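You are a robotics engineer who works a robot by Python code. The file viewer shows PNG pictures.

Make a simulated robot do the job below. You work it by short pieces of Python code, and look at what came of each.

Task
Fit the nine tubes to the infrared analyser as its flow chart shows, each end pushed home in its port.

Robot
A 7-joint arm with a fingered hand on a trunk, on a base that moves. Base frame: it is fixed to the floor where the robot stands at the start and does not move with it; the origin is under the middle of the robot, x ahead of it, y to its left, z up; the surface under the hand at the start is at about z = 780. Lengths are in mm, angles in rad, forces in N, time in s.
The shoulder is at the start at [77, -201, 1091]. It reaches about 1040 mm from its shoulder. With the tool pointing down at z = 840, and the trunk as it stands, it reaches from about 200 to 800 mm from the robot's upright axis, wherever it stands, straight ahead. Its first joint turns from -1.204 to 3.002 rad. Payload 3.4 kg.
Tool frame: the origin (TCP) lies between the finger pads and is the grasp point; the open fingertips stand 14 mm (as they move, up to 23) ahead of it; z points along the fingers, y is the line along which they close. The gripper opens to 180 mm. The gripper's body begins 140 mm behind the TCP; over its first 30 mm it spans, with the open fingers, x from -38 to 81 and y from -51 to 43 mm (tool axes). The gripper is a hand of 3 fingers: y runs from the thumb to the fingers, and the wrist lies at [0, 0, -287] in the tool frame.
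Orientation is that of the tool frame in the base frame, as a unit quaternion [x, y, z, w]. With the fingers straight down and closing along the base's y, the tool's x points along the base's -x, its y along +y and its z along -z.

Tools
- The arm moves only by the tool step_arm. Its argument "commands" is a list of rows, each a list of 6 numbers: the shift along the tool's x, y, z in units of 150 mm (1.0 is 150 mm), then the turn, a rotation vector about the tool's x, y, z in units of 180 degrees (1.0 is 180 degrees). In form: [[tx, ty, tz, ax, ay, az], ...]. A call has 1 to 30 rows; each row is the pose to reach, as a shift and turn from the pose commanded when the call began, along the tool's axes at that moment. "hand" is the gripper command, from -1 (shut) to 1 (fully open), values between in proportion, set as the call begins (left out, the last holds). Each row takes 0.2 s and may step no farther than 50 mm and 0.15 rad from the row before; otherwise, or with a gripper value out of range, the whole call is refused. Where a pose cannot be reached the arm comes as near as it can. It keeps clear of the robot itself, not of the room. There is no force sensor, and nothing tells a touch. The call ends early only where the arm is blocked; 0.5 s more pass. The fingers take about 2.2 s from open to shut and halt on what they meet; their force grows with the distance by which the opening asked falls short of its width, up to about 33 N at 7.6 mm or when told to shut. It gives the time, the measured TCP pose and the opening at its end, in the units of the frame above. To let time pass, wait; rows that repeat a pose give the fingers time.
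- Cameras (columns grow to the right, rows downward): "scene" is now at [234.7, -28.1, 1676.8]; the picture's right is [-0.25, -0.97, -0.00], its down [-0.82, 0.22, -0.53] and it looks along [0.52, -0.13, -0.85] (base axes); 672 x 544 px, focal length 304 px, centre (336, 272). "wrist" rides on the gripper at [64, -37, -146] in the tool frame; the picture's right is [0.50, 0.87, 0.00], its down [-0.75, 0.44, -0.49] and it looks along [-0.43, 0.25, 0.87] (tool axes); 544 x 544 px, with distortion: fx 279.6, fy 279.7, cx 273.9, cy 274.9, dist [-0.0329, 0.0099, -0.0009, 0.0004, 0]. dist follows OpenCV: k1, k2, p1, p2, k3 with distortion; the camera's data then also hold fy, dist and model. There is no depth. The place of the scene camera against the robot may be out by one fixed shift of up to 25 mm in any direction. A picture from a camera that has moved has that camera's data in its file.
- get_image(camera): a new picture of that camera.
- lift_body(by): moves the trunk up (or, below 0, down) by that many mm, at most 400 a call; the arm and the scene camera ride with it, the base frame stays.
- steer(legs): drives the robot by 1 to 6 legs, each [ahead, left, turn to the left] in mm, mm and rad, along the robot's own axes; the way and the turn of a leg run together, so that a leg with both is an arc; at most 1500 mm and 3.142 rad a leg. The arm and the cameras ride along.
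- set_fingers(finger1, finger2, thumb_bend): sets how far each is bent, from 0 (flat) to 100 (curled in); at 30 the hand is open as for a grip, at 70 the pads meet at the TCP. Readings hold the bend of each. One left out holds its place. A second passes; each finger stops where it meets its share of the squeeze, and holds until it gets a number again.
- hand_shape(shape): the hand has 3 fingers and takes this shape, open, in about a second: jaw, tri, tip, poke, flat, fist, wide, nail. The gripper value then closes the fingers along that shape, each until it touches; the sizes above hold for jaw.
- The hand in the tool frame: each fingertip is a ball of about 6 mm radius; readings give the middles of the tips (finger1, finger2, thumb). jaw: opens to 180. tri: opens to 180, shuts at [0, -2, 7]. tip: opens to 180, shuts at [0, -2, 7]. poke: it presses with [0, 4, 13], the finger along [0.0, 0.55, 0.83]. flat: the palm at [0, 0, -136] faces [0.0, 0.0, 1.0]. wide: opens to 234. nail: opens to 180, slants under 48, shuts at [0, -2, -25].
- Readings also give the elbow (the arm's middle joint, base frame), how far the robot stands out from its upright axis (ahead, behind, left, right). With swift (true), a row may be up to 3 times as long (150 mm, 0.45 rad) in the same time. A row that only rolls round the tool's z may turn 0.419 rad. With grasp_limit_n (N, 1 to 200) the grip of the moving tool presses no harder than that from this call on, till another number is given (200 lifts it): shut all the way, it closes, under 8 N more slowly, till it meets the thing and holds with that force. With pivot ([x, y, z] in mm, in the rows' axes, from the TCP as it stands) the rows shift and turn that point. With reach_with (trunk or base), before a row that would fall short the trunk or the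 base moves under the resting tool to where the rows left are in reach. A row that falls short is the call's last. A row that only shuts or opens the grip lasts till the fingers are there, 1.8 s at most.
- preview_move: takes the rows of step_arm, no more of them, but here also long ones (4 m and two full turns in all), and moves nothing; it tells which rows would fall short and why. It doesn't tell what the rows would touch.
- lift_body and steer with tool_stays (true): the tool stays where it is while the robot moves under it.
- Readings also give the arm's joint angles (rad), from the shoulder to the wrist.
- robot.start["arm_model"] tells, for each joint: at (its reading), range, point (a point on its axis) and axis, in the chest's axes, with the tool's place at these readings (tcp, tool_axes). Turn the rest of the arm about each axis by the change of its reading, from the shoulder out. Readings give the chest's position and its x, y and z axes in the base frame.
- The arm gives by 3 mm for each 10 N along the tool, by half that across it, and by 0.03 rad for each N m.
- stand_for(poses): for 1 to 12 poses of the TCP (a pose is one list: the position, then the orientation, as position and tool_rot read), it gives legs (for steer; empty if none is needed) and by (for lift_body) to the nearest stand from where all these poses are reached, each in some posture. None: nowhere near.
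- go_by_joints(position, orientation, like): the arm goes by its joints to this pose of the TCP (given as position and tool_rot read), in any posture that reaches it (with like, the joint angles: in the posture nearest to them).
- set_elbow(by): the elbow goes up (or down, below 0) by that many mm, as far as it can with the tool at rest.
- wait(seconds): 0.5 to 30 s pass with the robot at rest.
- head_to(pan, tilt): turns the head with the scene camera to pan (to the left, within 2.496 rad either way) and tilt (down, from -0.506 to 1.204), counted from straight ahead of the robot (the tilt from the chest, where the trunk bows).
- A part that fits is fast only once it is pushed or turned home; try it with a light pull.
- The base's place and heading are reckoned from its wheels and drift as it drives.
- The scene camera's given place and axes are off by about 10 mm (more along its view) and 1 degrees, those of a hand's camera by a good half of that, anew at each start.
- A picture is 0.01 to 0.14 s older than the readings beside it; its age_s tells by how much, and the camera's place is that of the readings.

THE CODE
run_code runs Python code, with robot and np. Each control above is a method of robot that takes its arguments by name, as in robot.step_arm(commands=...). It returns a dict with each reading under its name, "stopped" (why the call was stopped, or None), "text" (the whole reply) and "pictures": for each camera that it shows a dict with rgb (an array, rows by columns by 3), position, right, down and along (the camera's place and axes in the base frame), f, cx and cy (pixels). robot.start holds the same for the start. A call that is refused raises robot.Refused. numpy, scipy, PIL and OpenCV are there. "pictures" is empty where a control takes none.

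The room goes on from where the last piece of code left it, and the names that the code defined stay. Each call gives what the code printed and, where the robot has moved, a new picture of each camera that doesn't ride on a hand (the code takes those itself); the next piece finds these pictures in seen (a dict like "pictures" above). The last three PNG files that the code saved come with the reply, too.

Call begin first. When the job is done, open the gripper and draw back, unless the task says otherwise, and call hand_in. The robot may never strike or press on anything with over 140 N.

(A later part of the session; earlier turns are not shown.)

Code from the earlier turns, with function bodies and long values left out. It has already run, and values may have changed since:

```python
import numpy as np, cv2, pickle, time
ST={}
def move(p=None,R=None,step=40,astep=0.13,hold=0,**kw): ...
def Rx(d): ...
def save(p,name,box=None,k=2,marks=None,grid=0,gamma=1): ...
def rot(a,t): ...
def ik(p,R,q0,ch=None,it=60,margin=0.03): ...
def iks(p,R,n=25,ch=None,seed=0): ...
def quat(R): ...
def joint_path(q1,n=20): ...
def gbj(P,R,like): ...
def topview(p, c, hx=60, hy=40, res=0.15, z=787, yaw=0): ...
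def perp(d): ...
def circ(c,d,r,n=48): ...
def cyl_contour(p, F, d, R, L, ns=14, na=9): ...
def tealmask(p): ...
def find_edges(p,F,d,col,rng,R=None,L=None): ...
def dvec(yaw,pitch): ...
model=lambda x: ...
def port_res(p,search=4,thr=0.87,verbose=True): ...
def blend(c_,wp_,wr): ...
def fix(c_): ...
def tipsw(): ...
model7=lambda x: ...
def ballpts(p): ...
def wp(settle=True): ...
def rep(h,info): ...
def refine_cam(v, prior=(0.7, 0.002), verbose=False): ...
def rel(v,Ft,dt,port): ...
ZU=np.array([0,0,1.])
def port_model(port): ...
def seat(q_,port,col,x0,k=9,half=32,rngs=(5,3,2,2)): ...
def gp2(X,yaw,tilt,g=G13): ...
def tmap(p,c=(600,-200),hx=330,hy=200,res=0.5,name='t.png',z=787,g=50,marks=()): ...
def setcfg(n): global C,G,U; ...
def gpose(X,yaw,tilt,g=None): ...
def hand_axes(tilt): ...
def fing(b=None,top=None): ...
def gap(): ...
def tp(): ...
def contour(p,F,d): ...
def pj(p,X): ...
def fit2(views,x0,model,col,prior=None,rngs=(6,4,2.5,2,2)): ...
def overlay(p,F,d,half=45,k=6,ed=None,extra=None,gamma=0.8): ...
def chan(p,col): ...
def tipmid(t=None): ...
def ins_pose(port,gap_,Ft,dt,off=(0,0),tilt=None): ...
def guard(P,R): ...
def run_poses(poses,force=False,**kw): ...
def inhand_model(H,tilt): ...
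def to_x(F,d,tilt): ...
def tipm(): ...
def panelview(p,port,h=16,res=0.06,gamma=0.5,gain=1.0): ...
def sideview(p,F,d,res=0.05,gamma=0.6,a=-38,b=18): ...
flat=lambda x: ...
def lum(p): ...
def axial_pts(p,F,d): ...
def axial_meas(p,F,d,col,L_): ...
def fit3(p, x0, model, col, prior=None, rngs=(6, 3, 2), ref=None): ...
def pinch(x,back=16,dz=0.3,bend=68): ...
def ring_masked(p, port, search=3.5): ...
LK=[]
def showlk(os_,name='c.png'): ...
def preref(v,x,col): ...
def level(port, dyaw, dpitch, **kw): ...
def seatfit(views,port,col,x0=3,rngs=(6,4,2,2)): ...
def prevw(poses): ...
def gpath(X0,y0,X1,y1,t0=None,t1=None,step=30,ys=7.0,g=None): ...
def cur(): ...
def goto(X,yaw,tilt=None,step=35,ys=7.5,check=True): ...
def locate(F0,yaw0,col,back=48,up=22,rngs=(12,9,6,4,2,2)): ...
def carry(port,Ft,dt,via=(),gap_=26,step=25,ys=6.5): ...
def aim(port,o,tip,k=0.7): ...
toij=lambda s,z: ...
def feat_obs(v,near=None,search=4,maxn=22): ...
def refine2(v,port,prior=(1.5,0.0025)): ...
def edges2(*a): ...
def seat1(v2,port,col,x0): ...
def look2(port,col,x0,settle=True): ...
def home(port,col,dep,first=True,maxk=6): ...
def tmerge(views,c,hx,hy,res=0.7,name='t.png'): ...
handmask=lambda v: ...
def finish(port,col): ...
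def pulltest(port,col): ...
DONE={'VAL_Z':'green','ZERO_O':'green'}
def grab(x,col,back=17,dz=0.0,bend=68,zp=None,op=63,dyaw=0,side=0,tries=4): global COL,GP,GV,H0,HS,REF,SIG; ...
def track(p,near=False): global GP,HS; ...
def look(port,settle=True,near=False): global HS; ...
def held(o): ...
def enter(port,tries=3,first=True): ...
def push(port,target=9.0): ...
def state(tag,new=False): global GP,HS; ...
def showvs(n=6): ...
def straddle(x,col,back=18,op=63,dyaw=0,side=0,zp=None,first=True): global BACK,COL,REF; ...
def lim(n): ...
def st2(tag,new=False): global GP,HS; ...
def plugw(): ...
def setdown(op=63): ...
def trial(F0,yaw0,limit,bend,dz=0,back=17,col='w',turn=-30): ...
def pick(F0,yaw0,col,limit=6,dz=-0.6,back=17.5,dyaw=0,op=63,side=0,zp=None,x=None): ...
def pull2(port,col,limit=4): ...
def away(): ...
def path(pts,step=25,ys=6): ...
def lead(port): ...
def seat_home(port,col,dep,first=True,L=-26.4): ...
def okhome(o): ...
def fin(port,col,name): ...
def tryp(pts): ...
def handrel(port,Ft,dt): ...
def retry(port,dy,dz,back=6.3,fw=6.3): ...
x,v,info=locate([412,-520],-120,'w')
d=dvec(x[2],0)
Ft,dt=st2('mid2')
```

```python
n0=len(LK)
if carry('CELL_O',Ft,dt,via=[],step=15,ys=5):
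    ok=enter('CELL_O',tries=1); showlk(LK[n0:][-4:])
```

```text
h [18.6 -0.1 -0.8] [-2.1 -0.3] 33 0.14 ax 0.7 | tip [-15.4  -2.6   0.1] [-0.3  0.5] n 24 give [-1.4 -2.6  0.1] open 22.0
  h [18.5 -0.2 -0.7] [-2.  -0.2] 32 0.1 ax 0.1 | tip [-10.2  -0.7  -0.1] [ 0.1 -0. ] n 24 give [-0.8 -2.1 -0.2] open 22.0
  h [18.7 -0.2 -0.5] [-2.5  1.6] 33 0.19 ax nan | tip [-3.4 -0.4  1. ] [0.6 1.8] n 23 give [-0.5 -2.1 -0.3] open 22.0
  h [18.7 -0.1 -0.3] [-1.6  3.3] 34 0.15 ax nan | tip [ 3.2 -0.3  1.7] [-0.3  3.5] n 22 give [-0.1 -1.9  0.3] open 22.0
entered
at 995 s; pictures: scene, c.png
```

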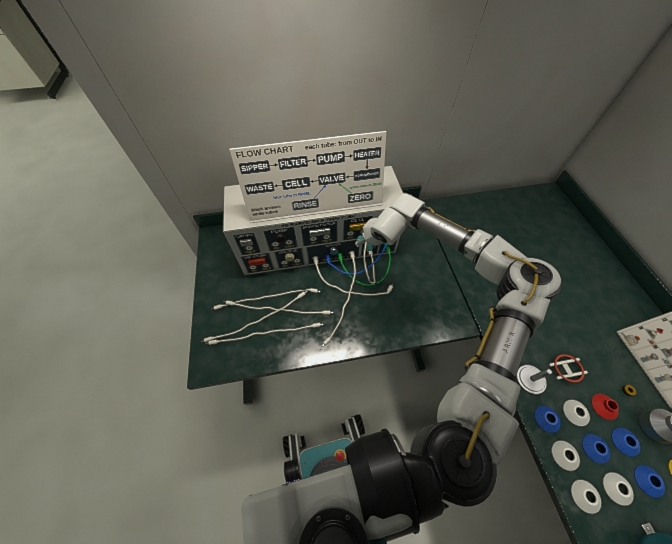

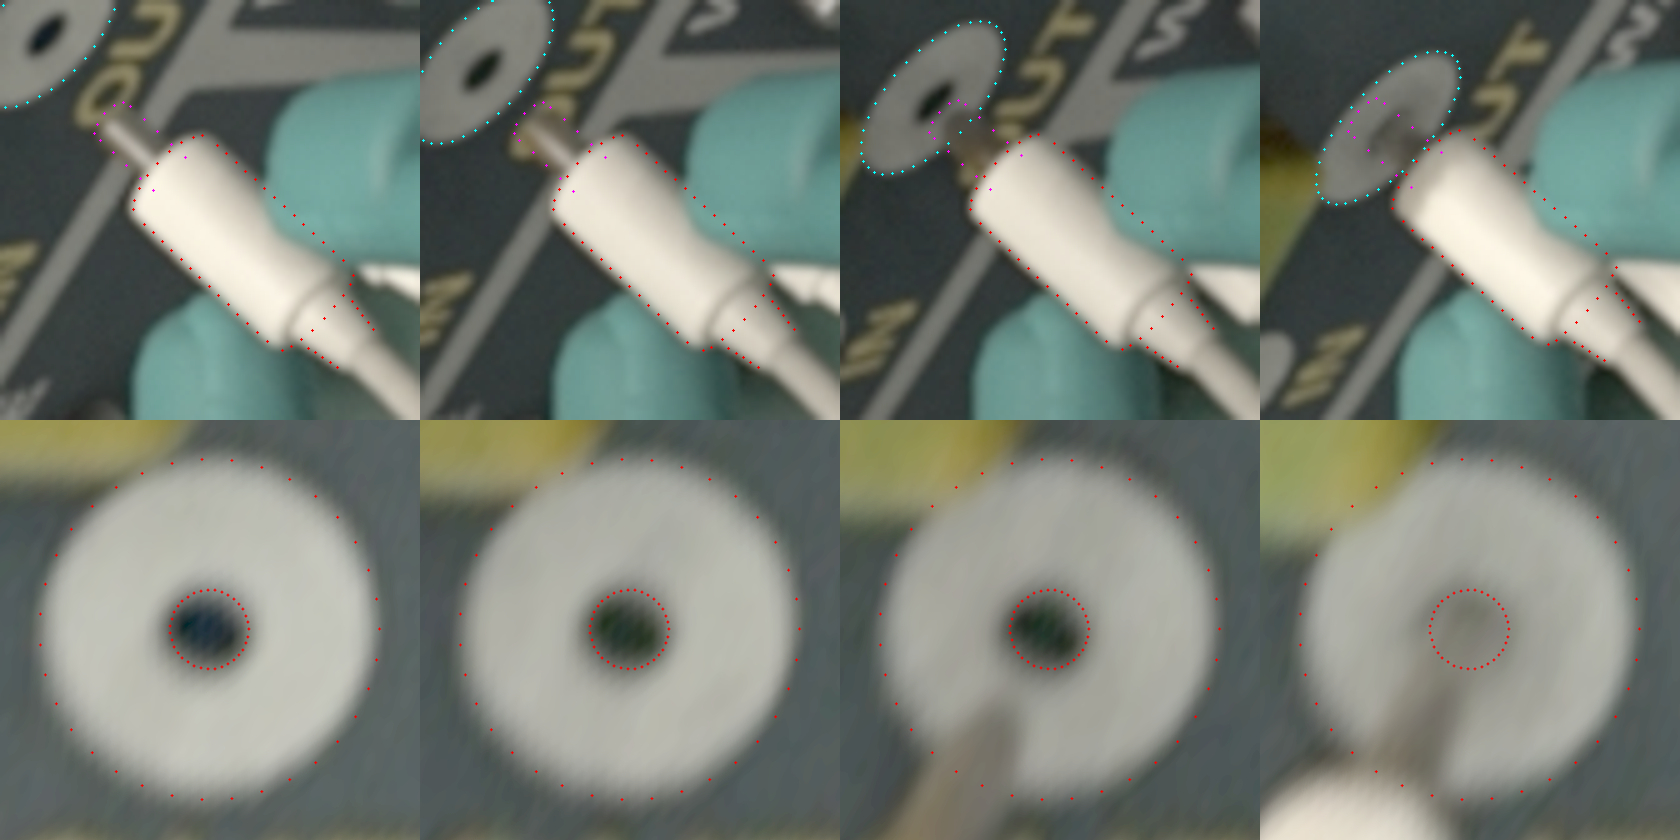

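```python
LK[-1]['ang']=np.array([0.,0.]); fin('CELL_O','w','W2')
if 'CELL_O' in DONE:
    away(); path([[600,-260,1020,10],[470,-160,960,70],[455,-125,880,118]],step=35,ys=7.5)
    VS=[]; fing(63)
    x,v,info=locate([426,-77],120,'w'); overlay(v,*flat(x),half=70,k=4).save('loc.png')
```

```text
h [18.8 -0.1 -0.3] [-2.  4.] 27 0.39 ax nan | tip [ 5.8 -0.   2. ] [0.1 4.2] n 22 give [-0.6 -1.8  0.2] open 22.0
  h [19.  -0.2 -0.4] [-2.8  4.8] 25 0.26 ax nan | tip [8.7 0.8 2.3] [1. 5.] n 22 give [-0.7 -1.5  0.1] open 22.0
  seat gap 5.9 [-2.9  4.8] 42 0.24 | tips [-42.5  -2.3  -1.8] give [-0.6 -1.6  0.2] open 33.6 n 23
  seat gap 6.2 [1.4 0.1] 23 0.29 | tips [-35.9   0.   -0.2] give [-0.5 -1.6 -0.5] open 18.4 n 22
  seat gap -0.4 [-0.6 -0.1] 27 0.32 | tips [-33.2  -1.3   0.5] give [-0.1 -2.3 -0.3] open 17.9 n 22
  seat gap 1.0 [0.8 0.2] 24 0.27 | tips [-30.8   0.1   1. ] give [-0.4 -2.1 -0.2] open 20.0 n 22
  seat gap 0.6 [0.3 0.3] 23 0.32 | tips [-29.7  -0.4   0.9] give [-1.3 -2.  -0.1] open 18.3 n 22
  lead -29.1
  seat gap 0.1 [-1.6  0. ] 22 0.36 | tips [-28.9   0.7   1. ] give [-2.4 -2.7  1.3] open 20.1 n 22
  seat gap 0.3 [-2.4 -0. ] 25 0.3 | tips [-29.5  -0.   -0.2] give [-1.3 -1.1  0.6] open 19.8 n 22
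  pull grip 23.7
  seat gap -0.4 [-0.9  1.5] 42 0.31 | tips [-47.   -2.5   6.6] give [-0.7 -2.2  0.1] open 34.1 n 23
HOME CELL_O
loc [430.5 -82.5] 123.8 44 0.06 [[28, 9, 2, 5]]
at 1027 s; pictures: scene, c.png, loc.png
```

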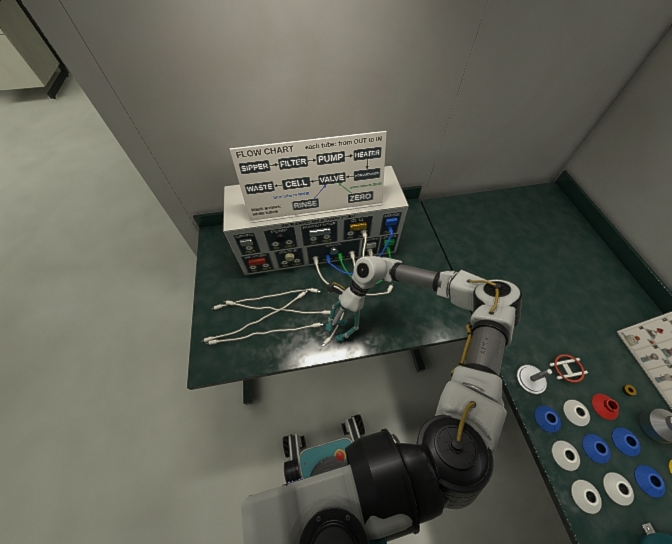

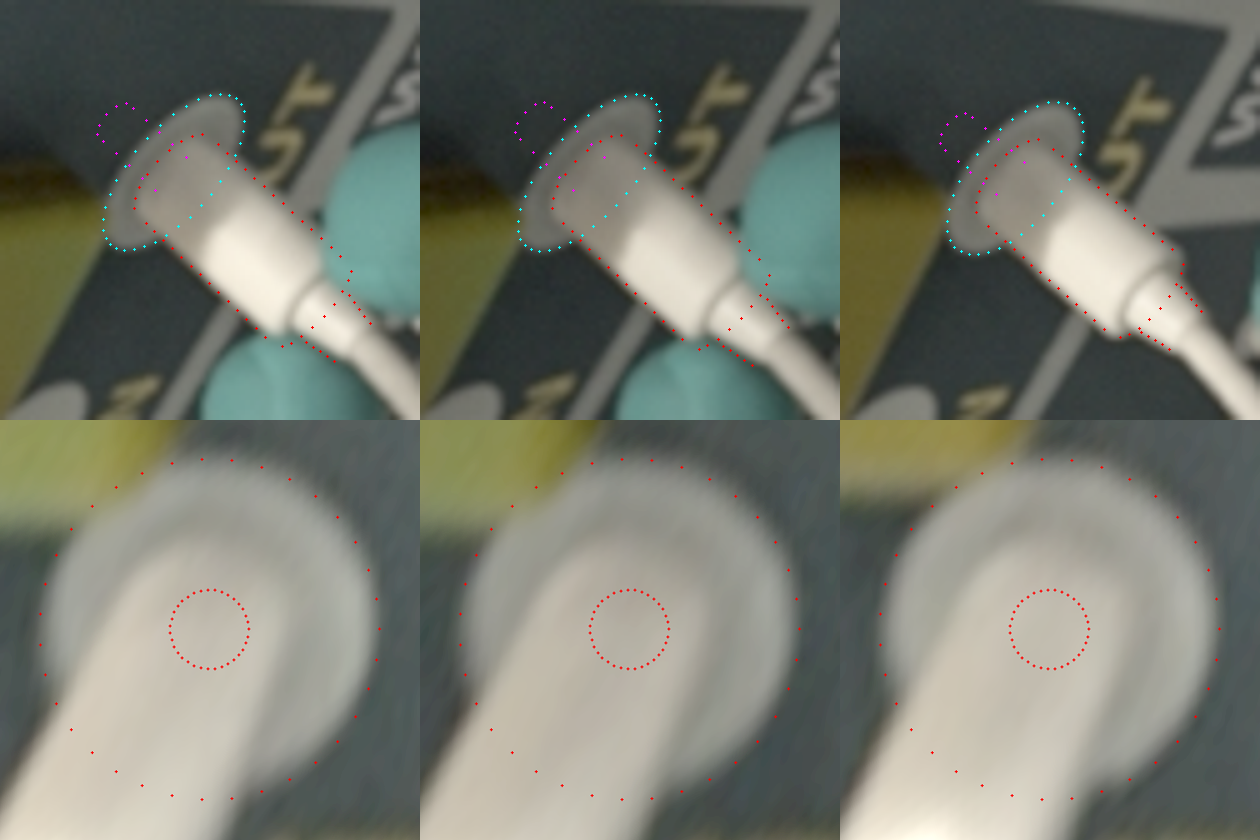

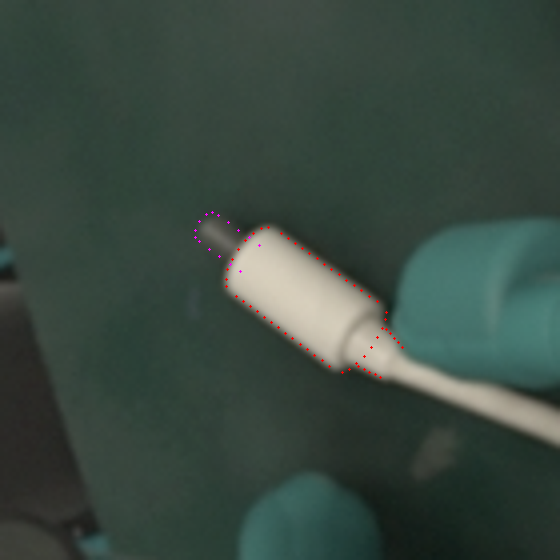

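```python
Ft,dt=pick(None,None,'w',x=x,back=17)
d=dvec(x[2],0); move(ST['cp']+ZU*14-d*8,step=5); Ft,dt=st2('up')
assert VS[-1][3]['n']>20
path([[490,-110,830,92],[570,-120,870,52]],step=20,ys=5); Ft,dt=st2('mid')
assert VS[-1][3]['n']>20
path([[640,-170,930,16],[655,-240,960,0]],step=20,ys=5); Ft,dt=st2('mid2')
n0=len(LK)
if VS[-1][3]['n']>20 and carry('CELL_I',Ft,dt,via=[],step=15,ys=5):
    ok=enter('CELL_I',tries=1); showlk(LK[n0:][-4:])
```

```text
pre: z 788.2 lat 1.2 back 16.3 n 45 0.14
shut   h [14.4 -0.4  0.2] [-0.2 -0.2] 31 0.12 open 23.9 f1 [  1.4 -11.7  -0.7] f2 [ 2.1 12.2 -1.4] plugz 787.8
up     h [14.3 -0.6  0.3] [0.3 2. ] 31 0.09 open 23.9 f1 [  1.4 -11.7  -0.7] f2 [ 2.1 12.2 -1.4] plugz 800.4
mid    h [14.6 -0.1 -0.4] [0.5 4.6] 27 0.14 open 23.9 f1 [  1.4 -11.7  -0.7] f2 [ 2.1 12.2 -1.4] plugz 868.1
mid2   h [14.6 -0.  -0.5] [1.  5.8] 29 0.12 open 23.9 f1 [  1.4 -11.7  -0.7] f2 [ 2.1 12.2 -1.4] plugz 957.6
  h [14.4 -0.2 -0.3] [0.8 3.9] 32 0.14 ax 0.1 | tip [-15.2  -1.8  -1.5] [ 0.  -1.7] n 23 give [-1.  -2.  -0.8] open 23.9
  h [14.4 -0.3 -0.3] [0.9 3.5] 31 0.07 ax 0.1 | tip [-10.7  -0.9   0.3] [-0.  -0.5] n 22 give [-1.1 -1.9  0.1] open 23.9
  h [14.5 -0.2 -0.2] [0.5 4. ] 32 0.19 ax -2.6 | tip [-3.5 -0.2 -0.4] [0.4 0.4] n 22 give [-0.6 -1.7 -0.7] open 23.9
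  h [14.4 -0.2 -0.1] [1.1 4.2] 30 0.22 ax 3.3 | tip [ 2.6 -0.1  0.4] [-0.3  0.7] n 22 give [-0.8 -1.4 -0.5] open 23.9
entered
at 1049 s; pictures: scene, c.png
```

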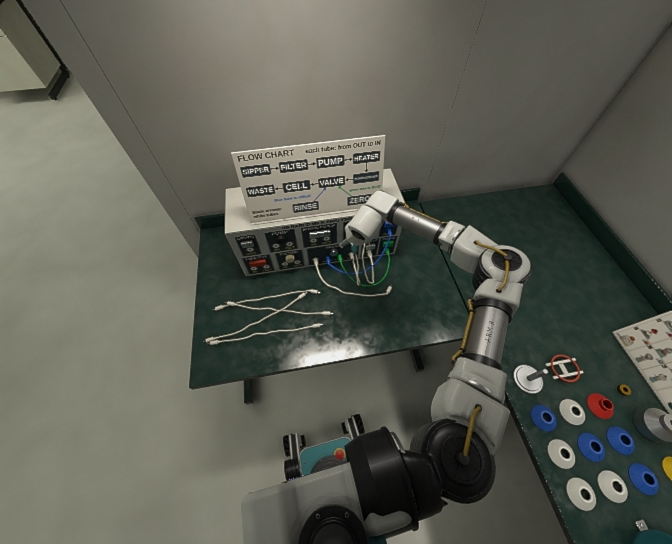

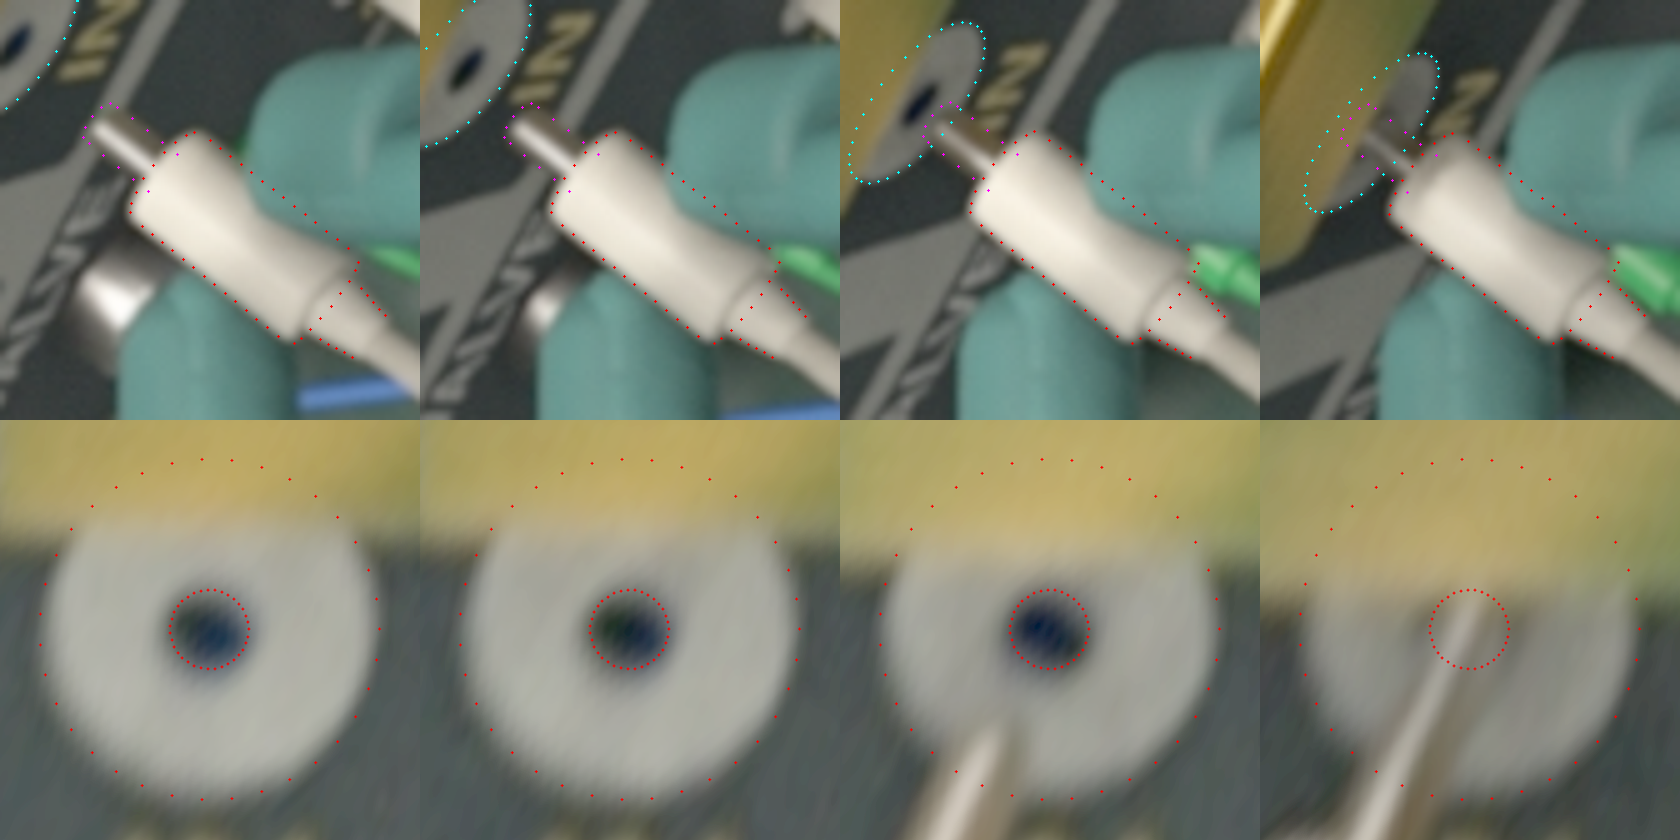

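```python
def fin(port,col,name,target=10.0):
    LK[-1]['ang']=LK[-1]['ang']*np.array([0.7,0.4])
    n0=len(LK); dep=push(port,target)
    if dep>6.5:
        o=seat_home(port,col,min(dep,9))
        if not okhome(o) and o['tips'][0]<-40 and 1<o['x'][0]<5 and o['info']['n']>=25: print('again'); o=seat_home(port,col,12-o['x'][0],False,-25.2)
        if okhome(o): DONE[port]=name; print('HOME',port)
    showlk(LK[n0:][-3:])
fin('CELL_I','w','W7')
if 'CELL_I' in DONE:
    away(); path([[600,-200,1030,-4,25],[500,0,1000,-4,20]],step=35); v1=wp(); path([[500,170,1000,-4,20]]); v2=wp()
    tmap(v1,(590,50),330,220,0.55); tmap(v2,(590,150),330,220,0.55,name='t2.png')
```

```text
h [14.5 -0.1 -0. ] [0.8 5.5] 22 0.17 ax nan | tip [ 5.8 -0.7  1.1] [0.1 1.9] n 20 give [-0.7 -2.1 -0.4] open 23.9
  h [14.7 -0.2 -0.2] [-0.   5.9] 22 0.11 ax nan | tip [ 8.6 -0.   1.7] [0.9 2.4] n 17 give [-1.  -2.   0.1] open 23.9
  h [14.8 -0.2 -0.2] [-0.3  6.9] 21 0.15 ax nan | tip [10.4  0.2  1.6] [1.1 3.3] n 18 give [-0.6 -1.9 -0.4] open 23.9
  seat gap 1.7 [-0.8  3.8] 42 0.22 | tips [-42.9  -2.   -2.6] give [-0.9 -1.4 -0.4] open 34.9 n 22
  seat gap 1.6 [ 0.1 -0. ] 25 0.25 | tips [-31.8  -1.7   0.1] give [-0.3 -2.  -0.5] open 20.0 n 22
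  seat gap -0.0 [ 0.2 -0. ] 24 0.38 | tips [-30.  -0.   1.] give [-1.3 -1.9  0.1] open 18.4 n 22
  seat gap -0.2 [-0.1  0.1] 23 0.24 | tips [-29.5  -0.    1.5] give [-0.9 -1.6  0.1] open 18.6 n 22
  lead -28.0
  seat gap 0.0 [0.2 0.1] 23 0.26 | tips [-29.5  -0.1   1.1] give [-1.9 -1.9  0.8] open 19.0 n 22
  pull grip 25.3
  seat gap -0.2 [-0.   0.8] 42 0.29 | tips [-46.8  -2.    5.9] give [-0.3 -1.9 -0.2] open 32.7 n 22
HOME CELL_I
at 1078 s; pictures: scene, c.png, t.png, t2.png
```

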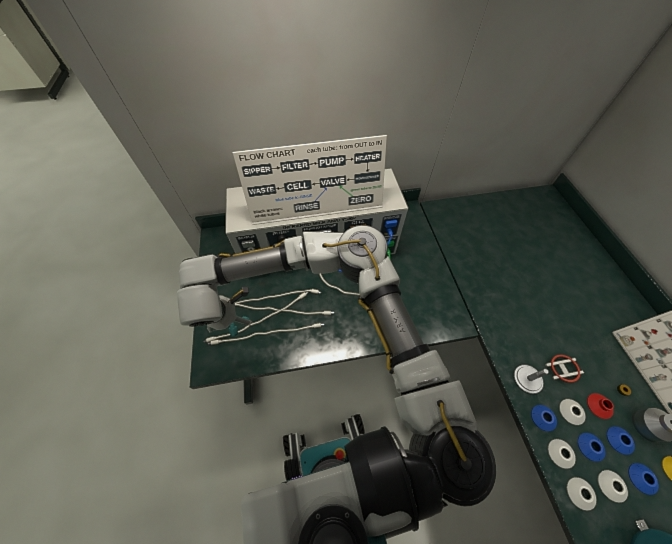

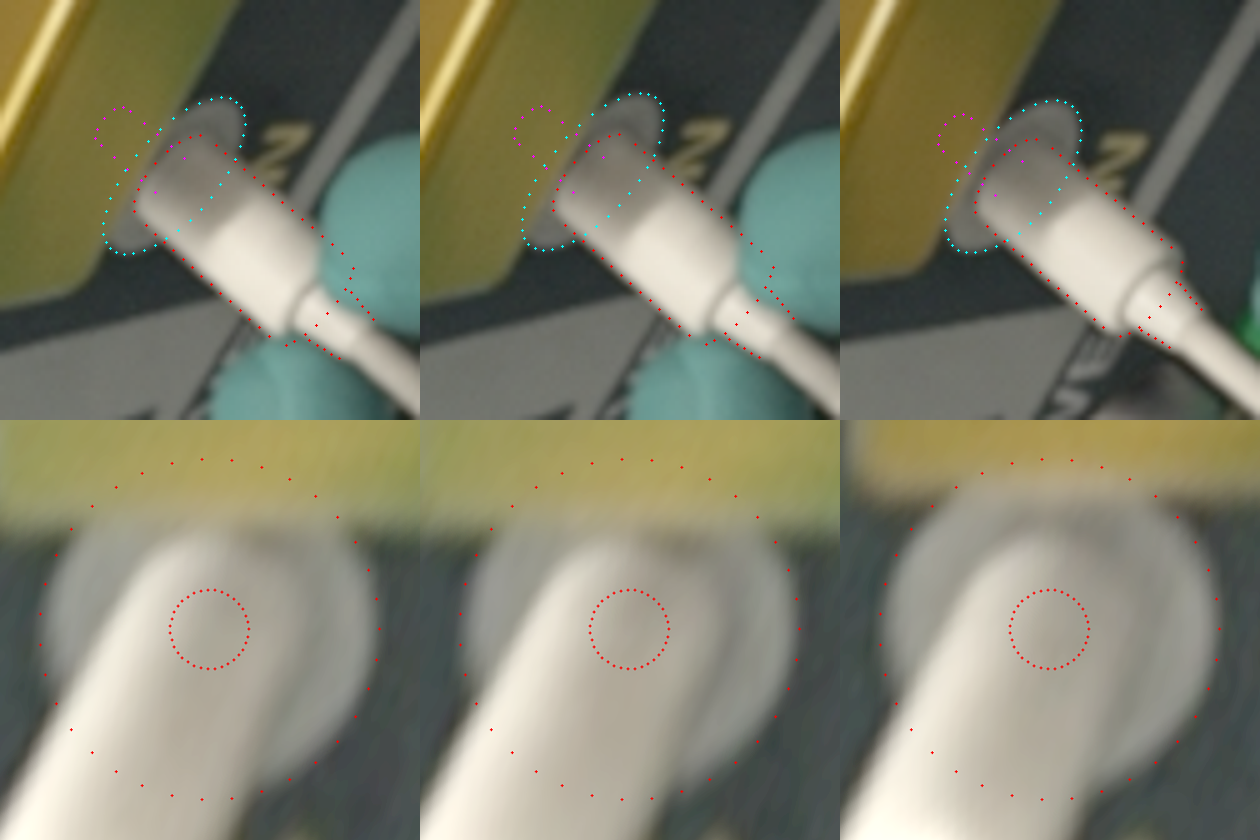

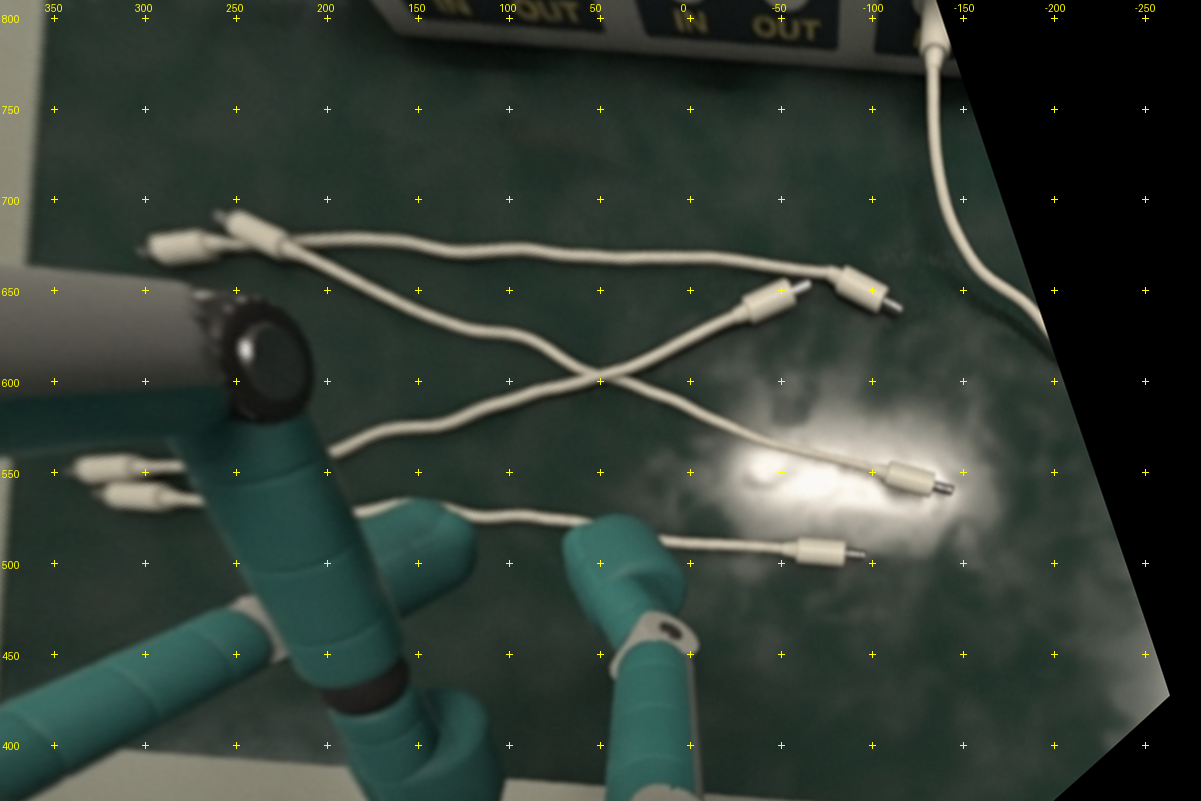

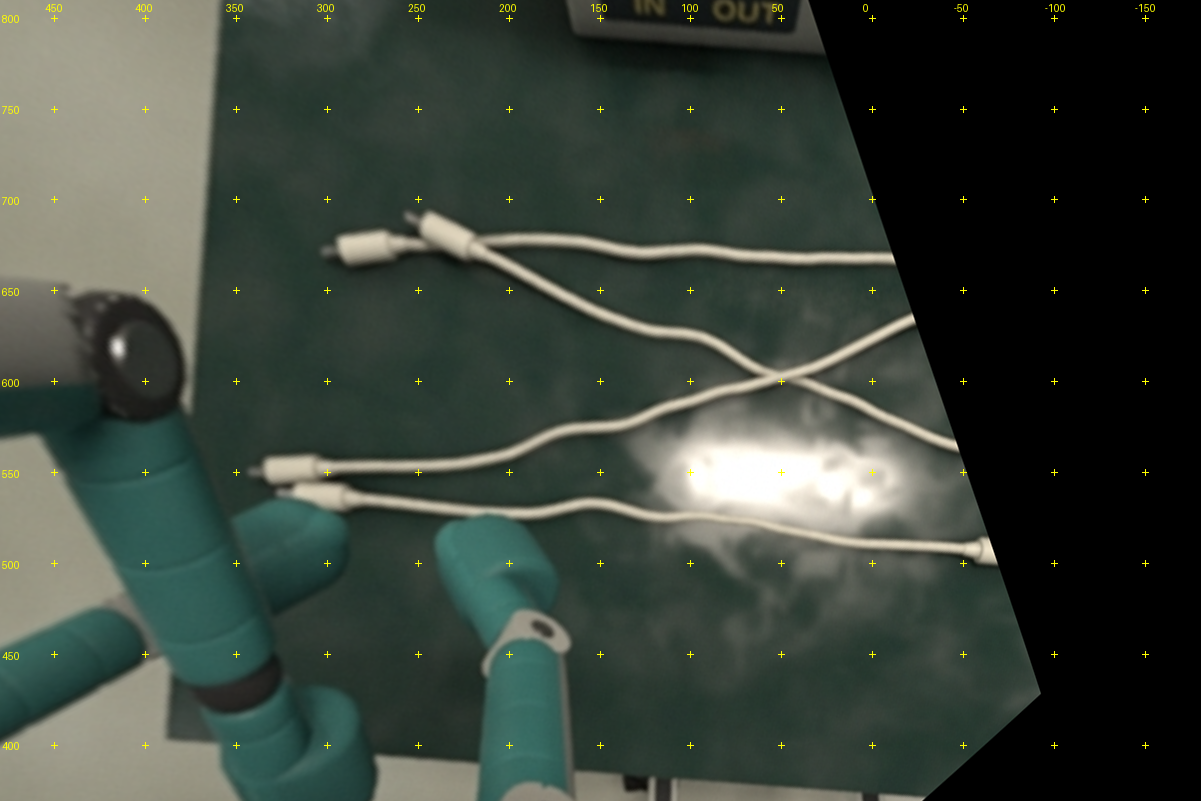

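```python
path([[600,0,950,-60,35],[660,-60,880,-118,35]],step=35,ys=7.5)
VS=[]; fing(63)
x,v,info=locate([643,-106],-120,'w'); overlay(v,*flat(x),half=70,k=4).save('loc.png'); assert info['n']>=38 and info['med']<0.4
Ft,dt=pick(None,None,'w',x=x,back=17,op=64)
move(ST['cp']+ZU*14,step=5); Ft,dt=st2('up'); showvs(2)
```

```text
PREVIEW would fall short: row 15, 16 (row 15: joint 4 at its end (1 is at the shoulder); short by 15.0 mm and 0.14 rad; the last pose is in reach with the trunk moved by -100.0 mm; with reach_with the robot looks for a place from which the rows are in reach)
PREVIEW would fall short: row 15, 16 (row 15: joint 4 at its end (1 is at the shoulder); short by 12.0 mm and 0.087 rad; the last pose is in reach with the trunk moved by -150.0 mm; with reach_with the robot looks for a place from which the rows are in reach)
Traceback (most recent call last):
  File "code130", line 3, in <module>
    x,v,info=locate([643,-106],-120,'w'); overlay(v,*flat(x),half=70,k=4).save('loc.png'); assert info['n']>=38 and info['med']<0.4
             ~~~~~~^^^^^^^^^^^^^^^^^^^^^
Exception: move
at 1078 s; pictures: scene
```

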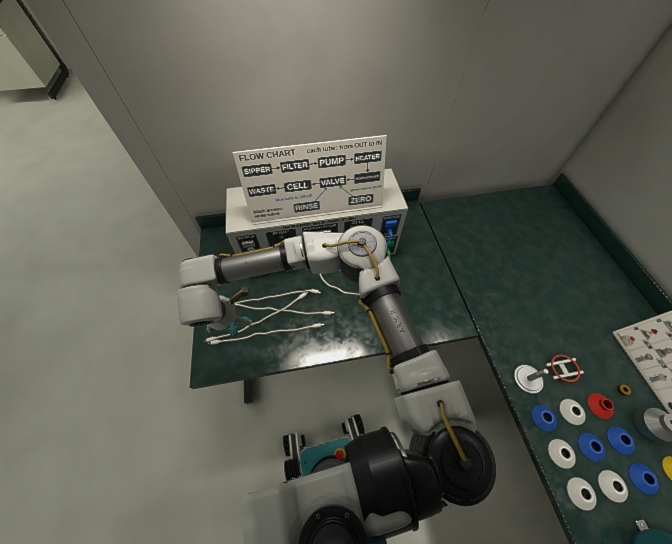

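```python
assert path([[580,20,930,-50,35],[625,-10,870,-65,35]],step=35,ys=7.5)
VS=[]; fing(64)
x,v,info=locate([649,-56],-65,'w'); overlay(v,*flat(x),half=70,k=4).save('loc.png'); assert info['n']>=38 and info['med']<0.4
Ft,dt=pick(None,None,'w',x=x,back=17.5,op=64,side=-1)
d=dvec(x[2],0); move(ST['cp']+ZU*14-d*4,step=5); Ft,dt=st2('up')
n0=len(LK)
if VS[-1][3]['n']>20 and carry('FILT_I',Ft,dt,via=[[650,-35,822],[690,-12,835]],step=15,ys=5):
    ok=enter('FILT_I',tries=1); showlk(LK[n0:][-4:])
```

```text
loc [648.4 -52.9] -65.3 51 0.11 [[28, 9, 4, 10]]
 pre: z 788.9 lat -1.5 back 22.3 n 42 0.18
shut   h [20.7 -0.2  0.1] [-0.7 -1.2] 35 0.17 open 22.4 f1 [  1.7 -11.7  -0.3] f2 [ 1.2 10.7  0.4] plugz 789.1
up     h [20.7  0.1  1.2] [-2.2 -0.9] 33 0.28 open 23.8 f1 [  1.  -12.7  -1.6] f2 [ 1.2 11.1 -1.2] plugz 802.1
  h [20.3 -0.1  1.2] [-5.6  4.5] 34 0.18 ax 0.4 | tip [-15.2   0.7   2.1] [3.4 5.1] n 23 give [-1.  -1.  -0.8] open 24.4
  h [20.5 -0.1  0.9] [-6.3  7. ] 36 0.15 ax 0.4 | tip [-9.7  0.4  0.7] [0.7 2.5] n 23 give [-0.4 -0.4 -0.9] open 24.4
  h [20.5 -0.1  0.9] [-6.8  8.4] 37 0.13 ax 1.8 | tip [-4.5 -0.4  0.5] [0.6 1.3] n 23 give [-1.2 -1.  -1. ] open 24.4
  h [20.5 -0.1  1. ] [-7.  10.4] 36 0.16 ax nan | tip [3.4 0.1 0.9] [0.8 3.3] n 23 give [-0.6 -1.1 -1.2] open 24.4
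entered
at 1102 s; pictures: scene, loc.png, c.png
```

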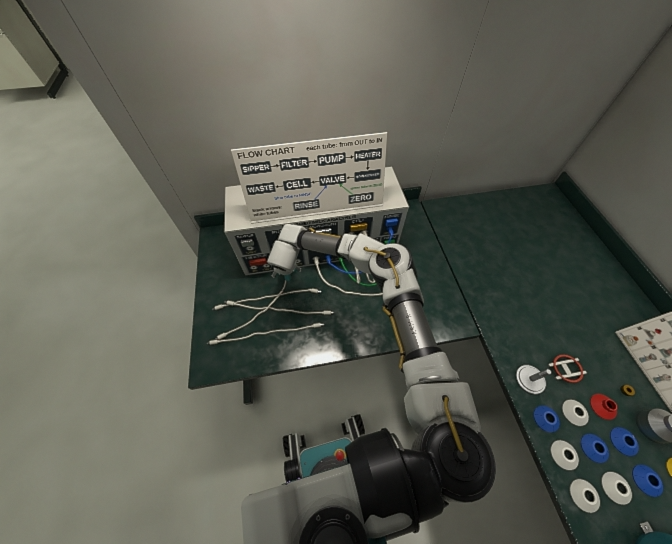

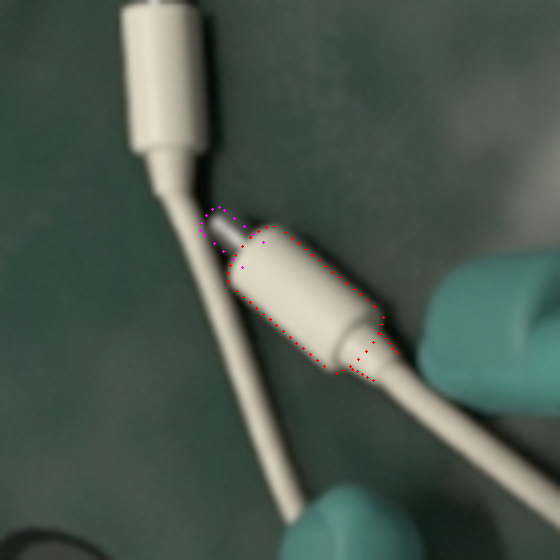

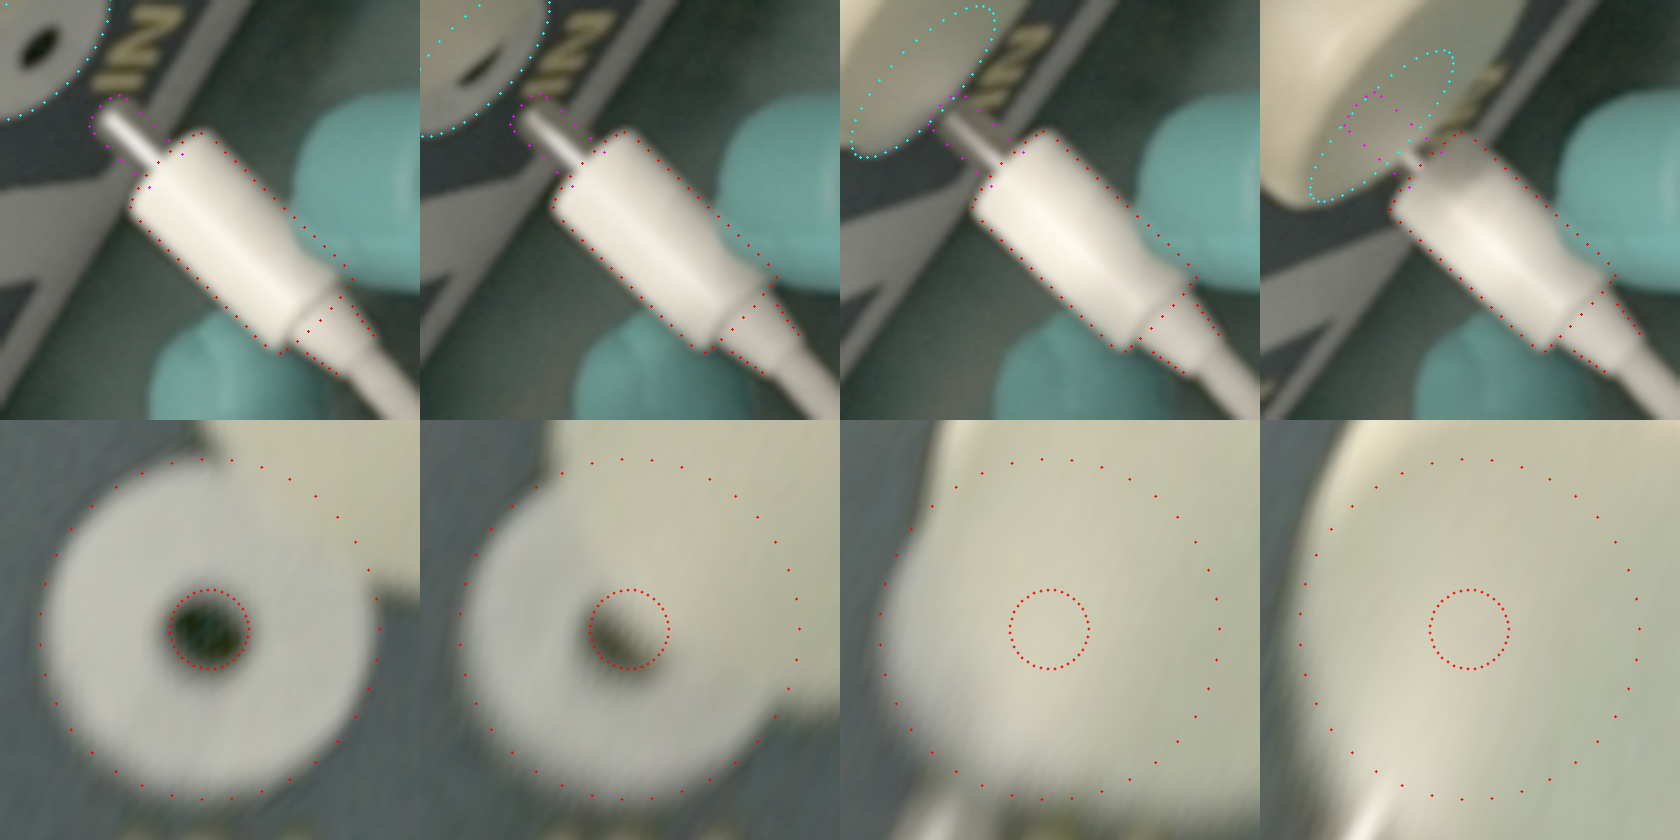

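```python
fin('FILT_I','w','W4',target=9.0)
```

```text
h [20.5 -0.1  1. ] [-7.2 10.3] 27 0.12 ax nan | tip [ 6.3 -0.1  1. ] [0.9 3.2] n 23 give [-0.6 -1.4 -1.1] open 24.4
  h [20.4 -0.1  1. ] [-7. 10.] 27 0.06 ax nan | tip [8.8 0.2 1. ] [0.8 2.9] n 23 give [-0.7 -1.  -0.9] open 24.4
  seat gap 3.0 [ 0.4 -0.3] 42 0.19 | tips [-42.4  -0.3  -2.6] give [-0.6 -0.8 -0.4] open 34.4 n 23
  seat gap 1.9 [ 1.2 -0. ] 26 0.27 | tips [-34.   -0.5   0.4] give [-1.3 -1.3 -0.7] open 19.9 n 23
  seat gap 0.8 [-0.3 -0.2] 25 0.28 | tips [-31.1  -0.6   1.8] give [-1.5 -1.1 -1. ] open 18.2 n 23
  seat gap 0.4 [ 0.1 -0. ] 23 0.25 | tips [-29.5  -1.2  -1.3] give [-1.4 -1.8  0.6] open 17.9 n 23
  lead -28.4
  seat gap 0.1 [-0.6 -0.1] 21 0.27 | tips [-28.9  -0.5   2.6] give [-2.3 -1.4 -0.8] open 19.2 n 23
  pull grip 23.6
  seat gap -0.6 [-1.4  2. ] 42 0.22 | tips [-46.4  -0.5   4.4] give [-0.4 -0.7 -1.5] open 34.3 n 23
HOME FILT_I
at 1125 s; pictures: scene, c.png
```

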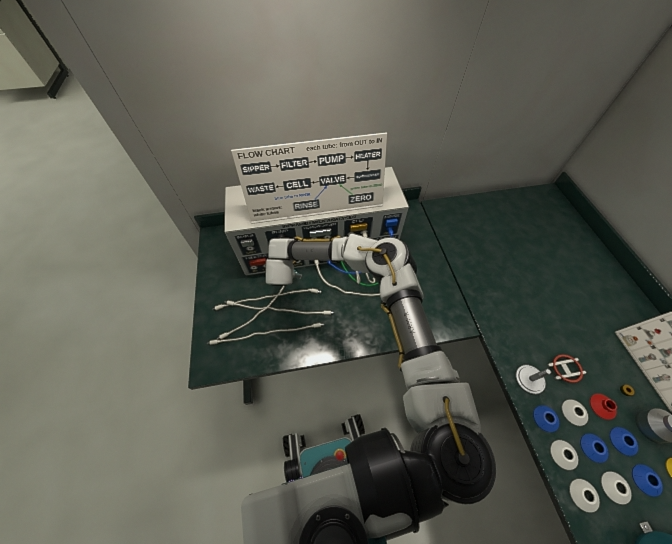

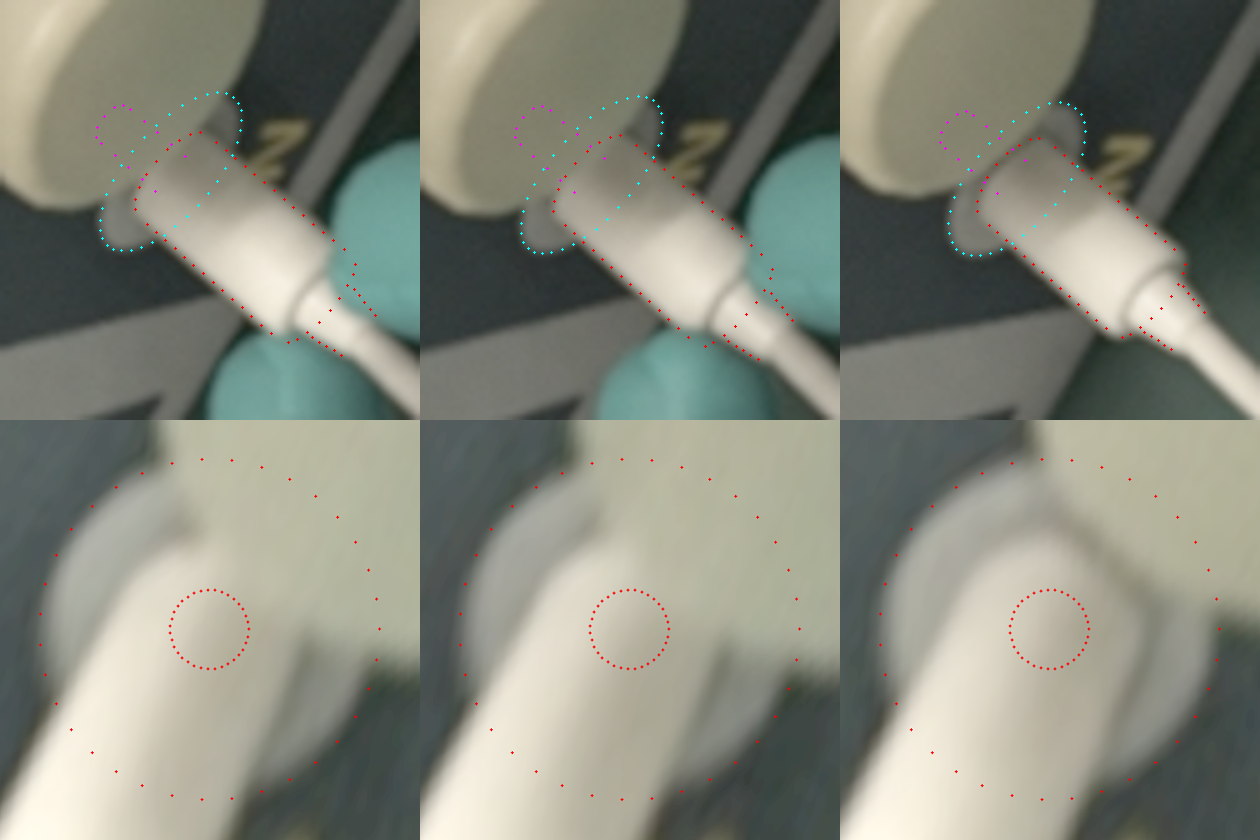

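```python
away(); path([[600,-70,890,-30,25]]); v1=wp(); tmap(v1,(640,-60),160,120,0.3)
for tl,yw in ((10,-120),(15,-110),(20,-105),(25,-100),(35,-90),(35,-80)):
    print(tl,yw,tryp([[650,-85,850,yw,tl],[652,-91,789,yw,tl]])[:60],guard(*gpose([652,-91,789],yw,tl)))
```

```text
10 -120 every row is in reach None
15 -110 every row is in reach None
20 -105 every row is in reach None
25 -100 every row is in reach None
35 -90 every row is in reach None
35 -80 every row is in reach None
at 1129 s; pictures: scene, t.png
```

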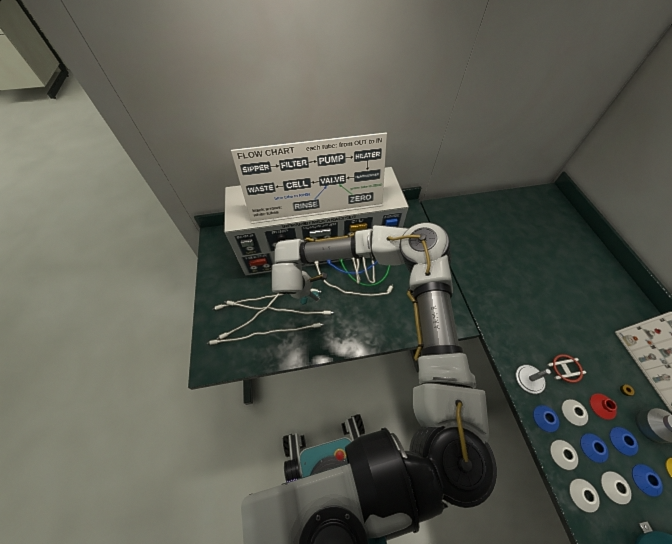

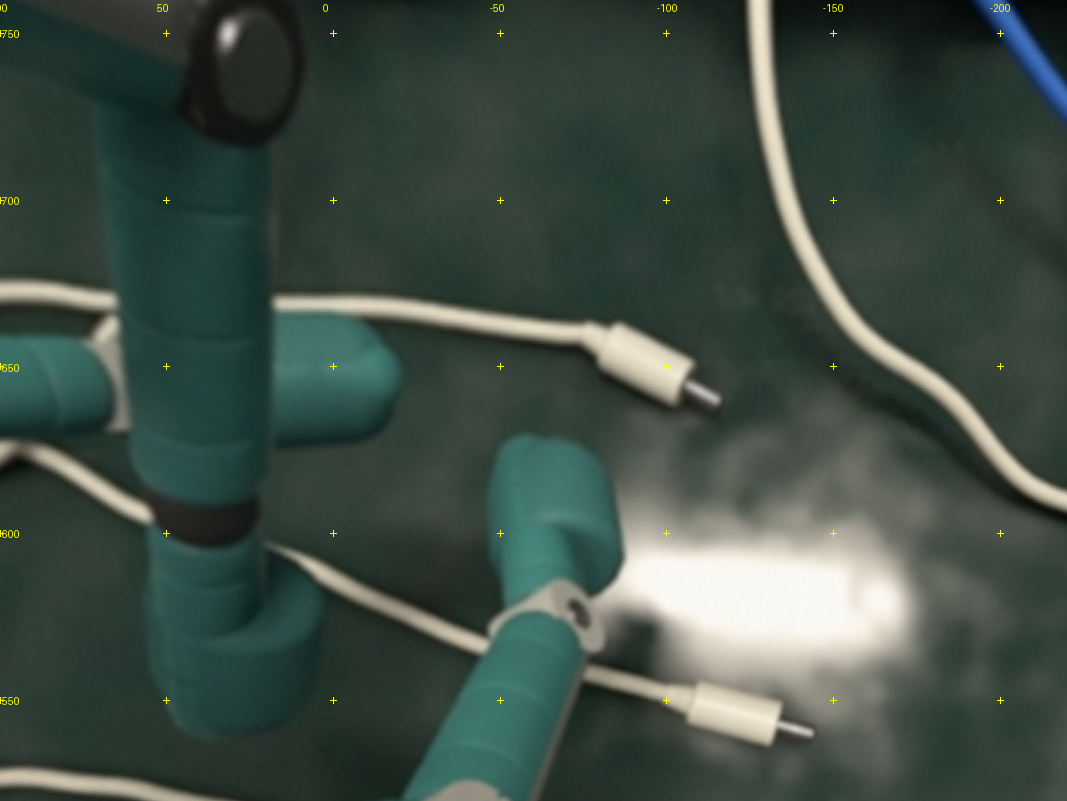

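```python
TILT=10; VS=[]
assert path([[650,-75,860,-117,10]],step=30,ys=7.5); fing(63)
x,v,info=locate([644,-105],-118,'w',back=40); assert info['n']>=36 and info['med']<0.4
Ft,dt=pick(None,None,'w',x=x,back=14,dz=0.3)
move(ST['cp']+ZU*7,step=4); X0,y0,_=cur()
path([[662,-88,797,-50]],step=10,ys=5); st2('turned'); Fw,yw=plugw(); print(Fw,yw)
setdown(); TILT=35
x,v,info=locate(Fw[:2],yw,'w'); overlay(v,*flat(x),half=70,k=4).save('loc.png'); showvs(2)
```

```text
loc [ 643.9 -104.9] -117.1 50 0.1 [[28, 8, 4, 10]]
 pre: z 788.9 lat 0.6 back 17.4 n 48 0.14
shut   h [16.8 -0.9 -0.6] [-1.9 -1. ] 34 0.11 open 24.0 f1 [  1.2 -12.2  -1.4] f2 [ 0.4 11.8 -1. ] plugz 786.8
turned h [17.3 -0.9 -1.1] [-7.8  3.3] 32 0.08 open 23.7 f1 [ -0.8 -11.9  -2. ] f2 [ 0.4 11.8 -1. ] plugz 794.4
[ 670.222 -101.402  795.326] -57.7913865459555
loc [ 656.7 -105.3] -83.8 51 0.07 [[28, 9, 4, 10]]
at 1152 s; pictures: scene, loc.png, c.png
```

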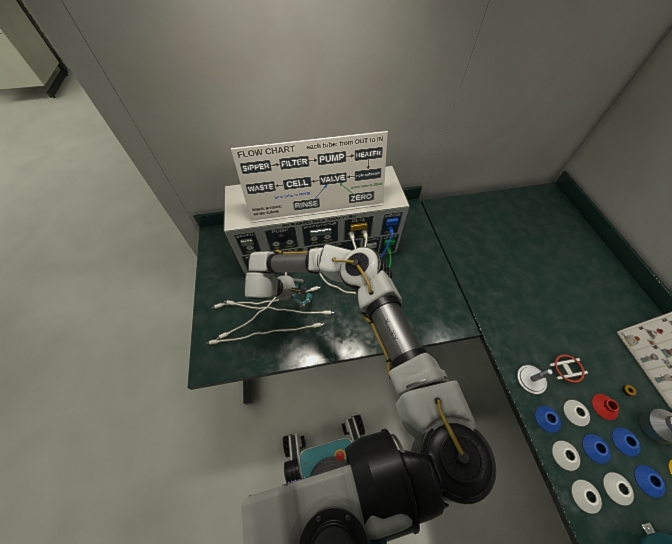

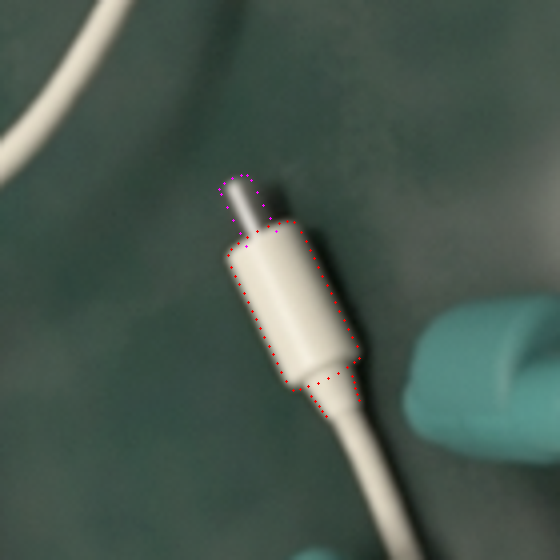

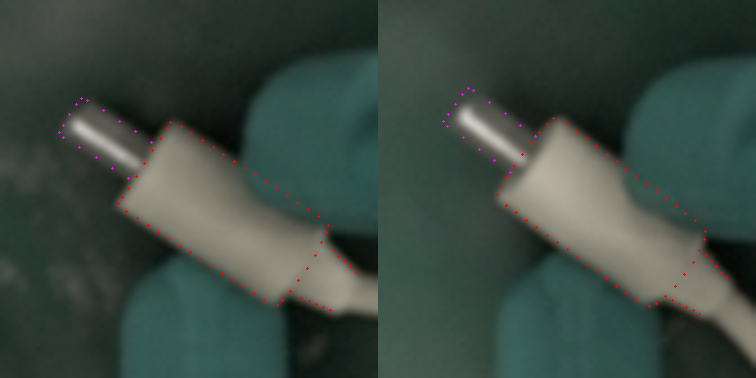

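```python
VS=[]
x,v,info=locate(x[:2],np.degrees(x[2])+2,'w'); assert info['n']>=42 and info['med']<0.4
Ft,dt=pick(None,None,'w',x=x,back=17)
move(ST['cp']+ZU*14,step=5); Ft,dt=st2('up')
n0=len(LK)
if VS[-1][3]['n']>20 and carry('FILT_O',Ft,dt,via=[[655,-85,818],[685,-62,832]],step=15,ys=5):
    ok=enter('FILT_O',tries=1); showlk(LK[n0:][-4:])
```

```text
loc [ 657.8 -106.6] -83.9 50 0.06 [[28, 8, 4, 10]]
 pre: z 787.6 lat -0.1 back 19.3 n 42 0.15
shut   h [18.2 -0.5  0.8] [-3.4  2.3] 35 0.12 open 23.6 f1 [  1.3 -16.4  -0.2] f2 [2.  7.1 1.4] plugz 788.9
up     h [17.2 -3.6 -1.4] [3.  5.5] 12 0.69 open 23.4 f1 [  0.2 -14.8  -1.7] f2 [4.  8.1 1. ] plugz 800.2
at 1163 s; pictures: scene
```

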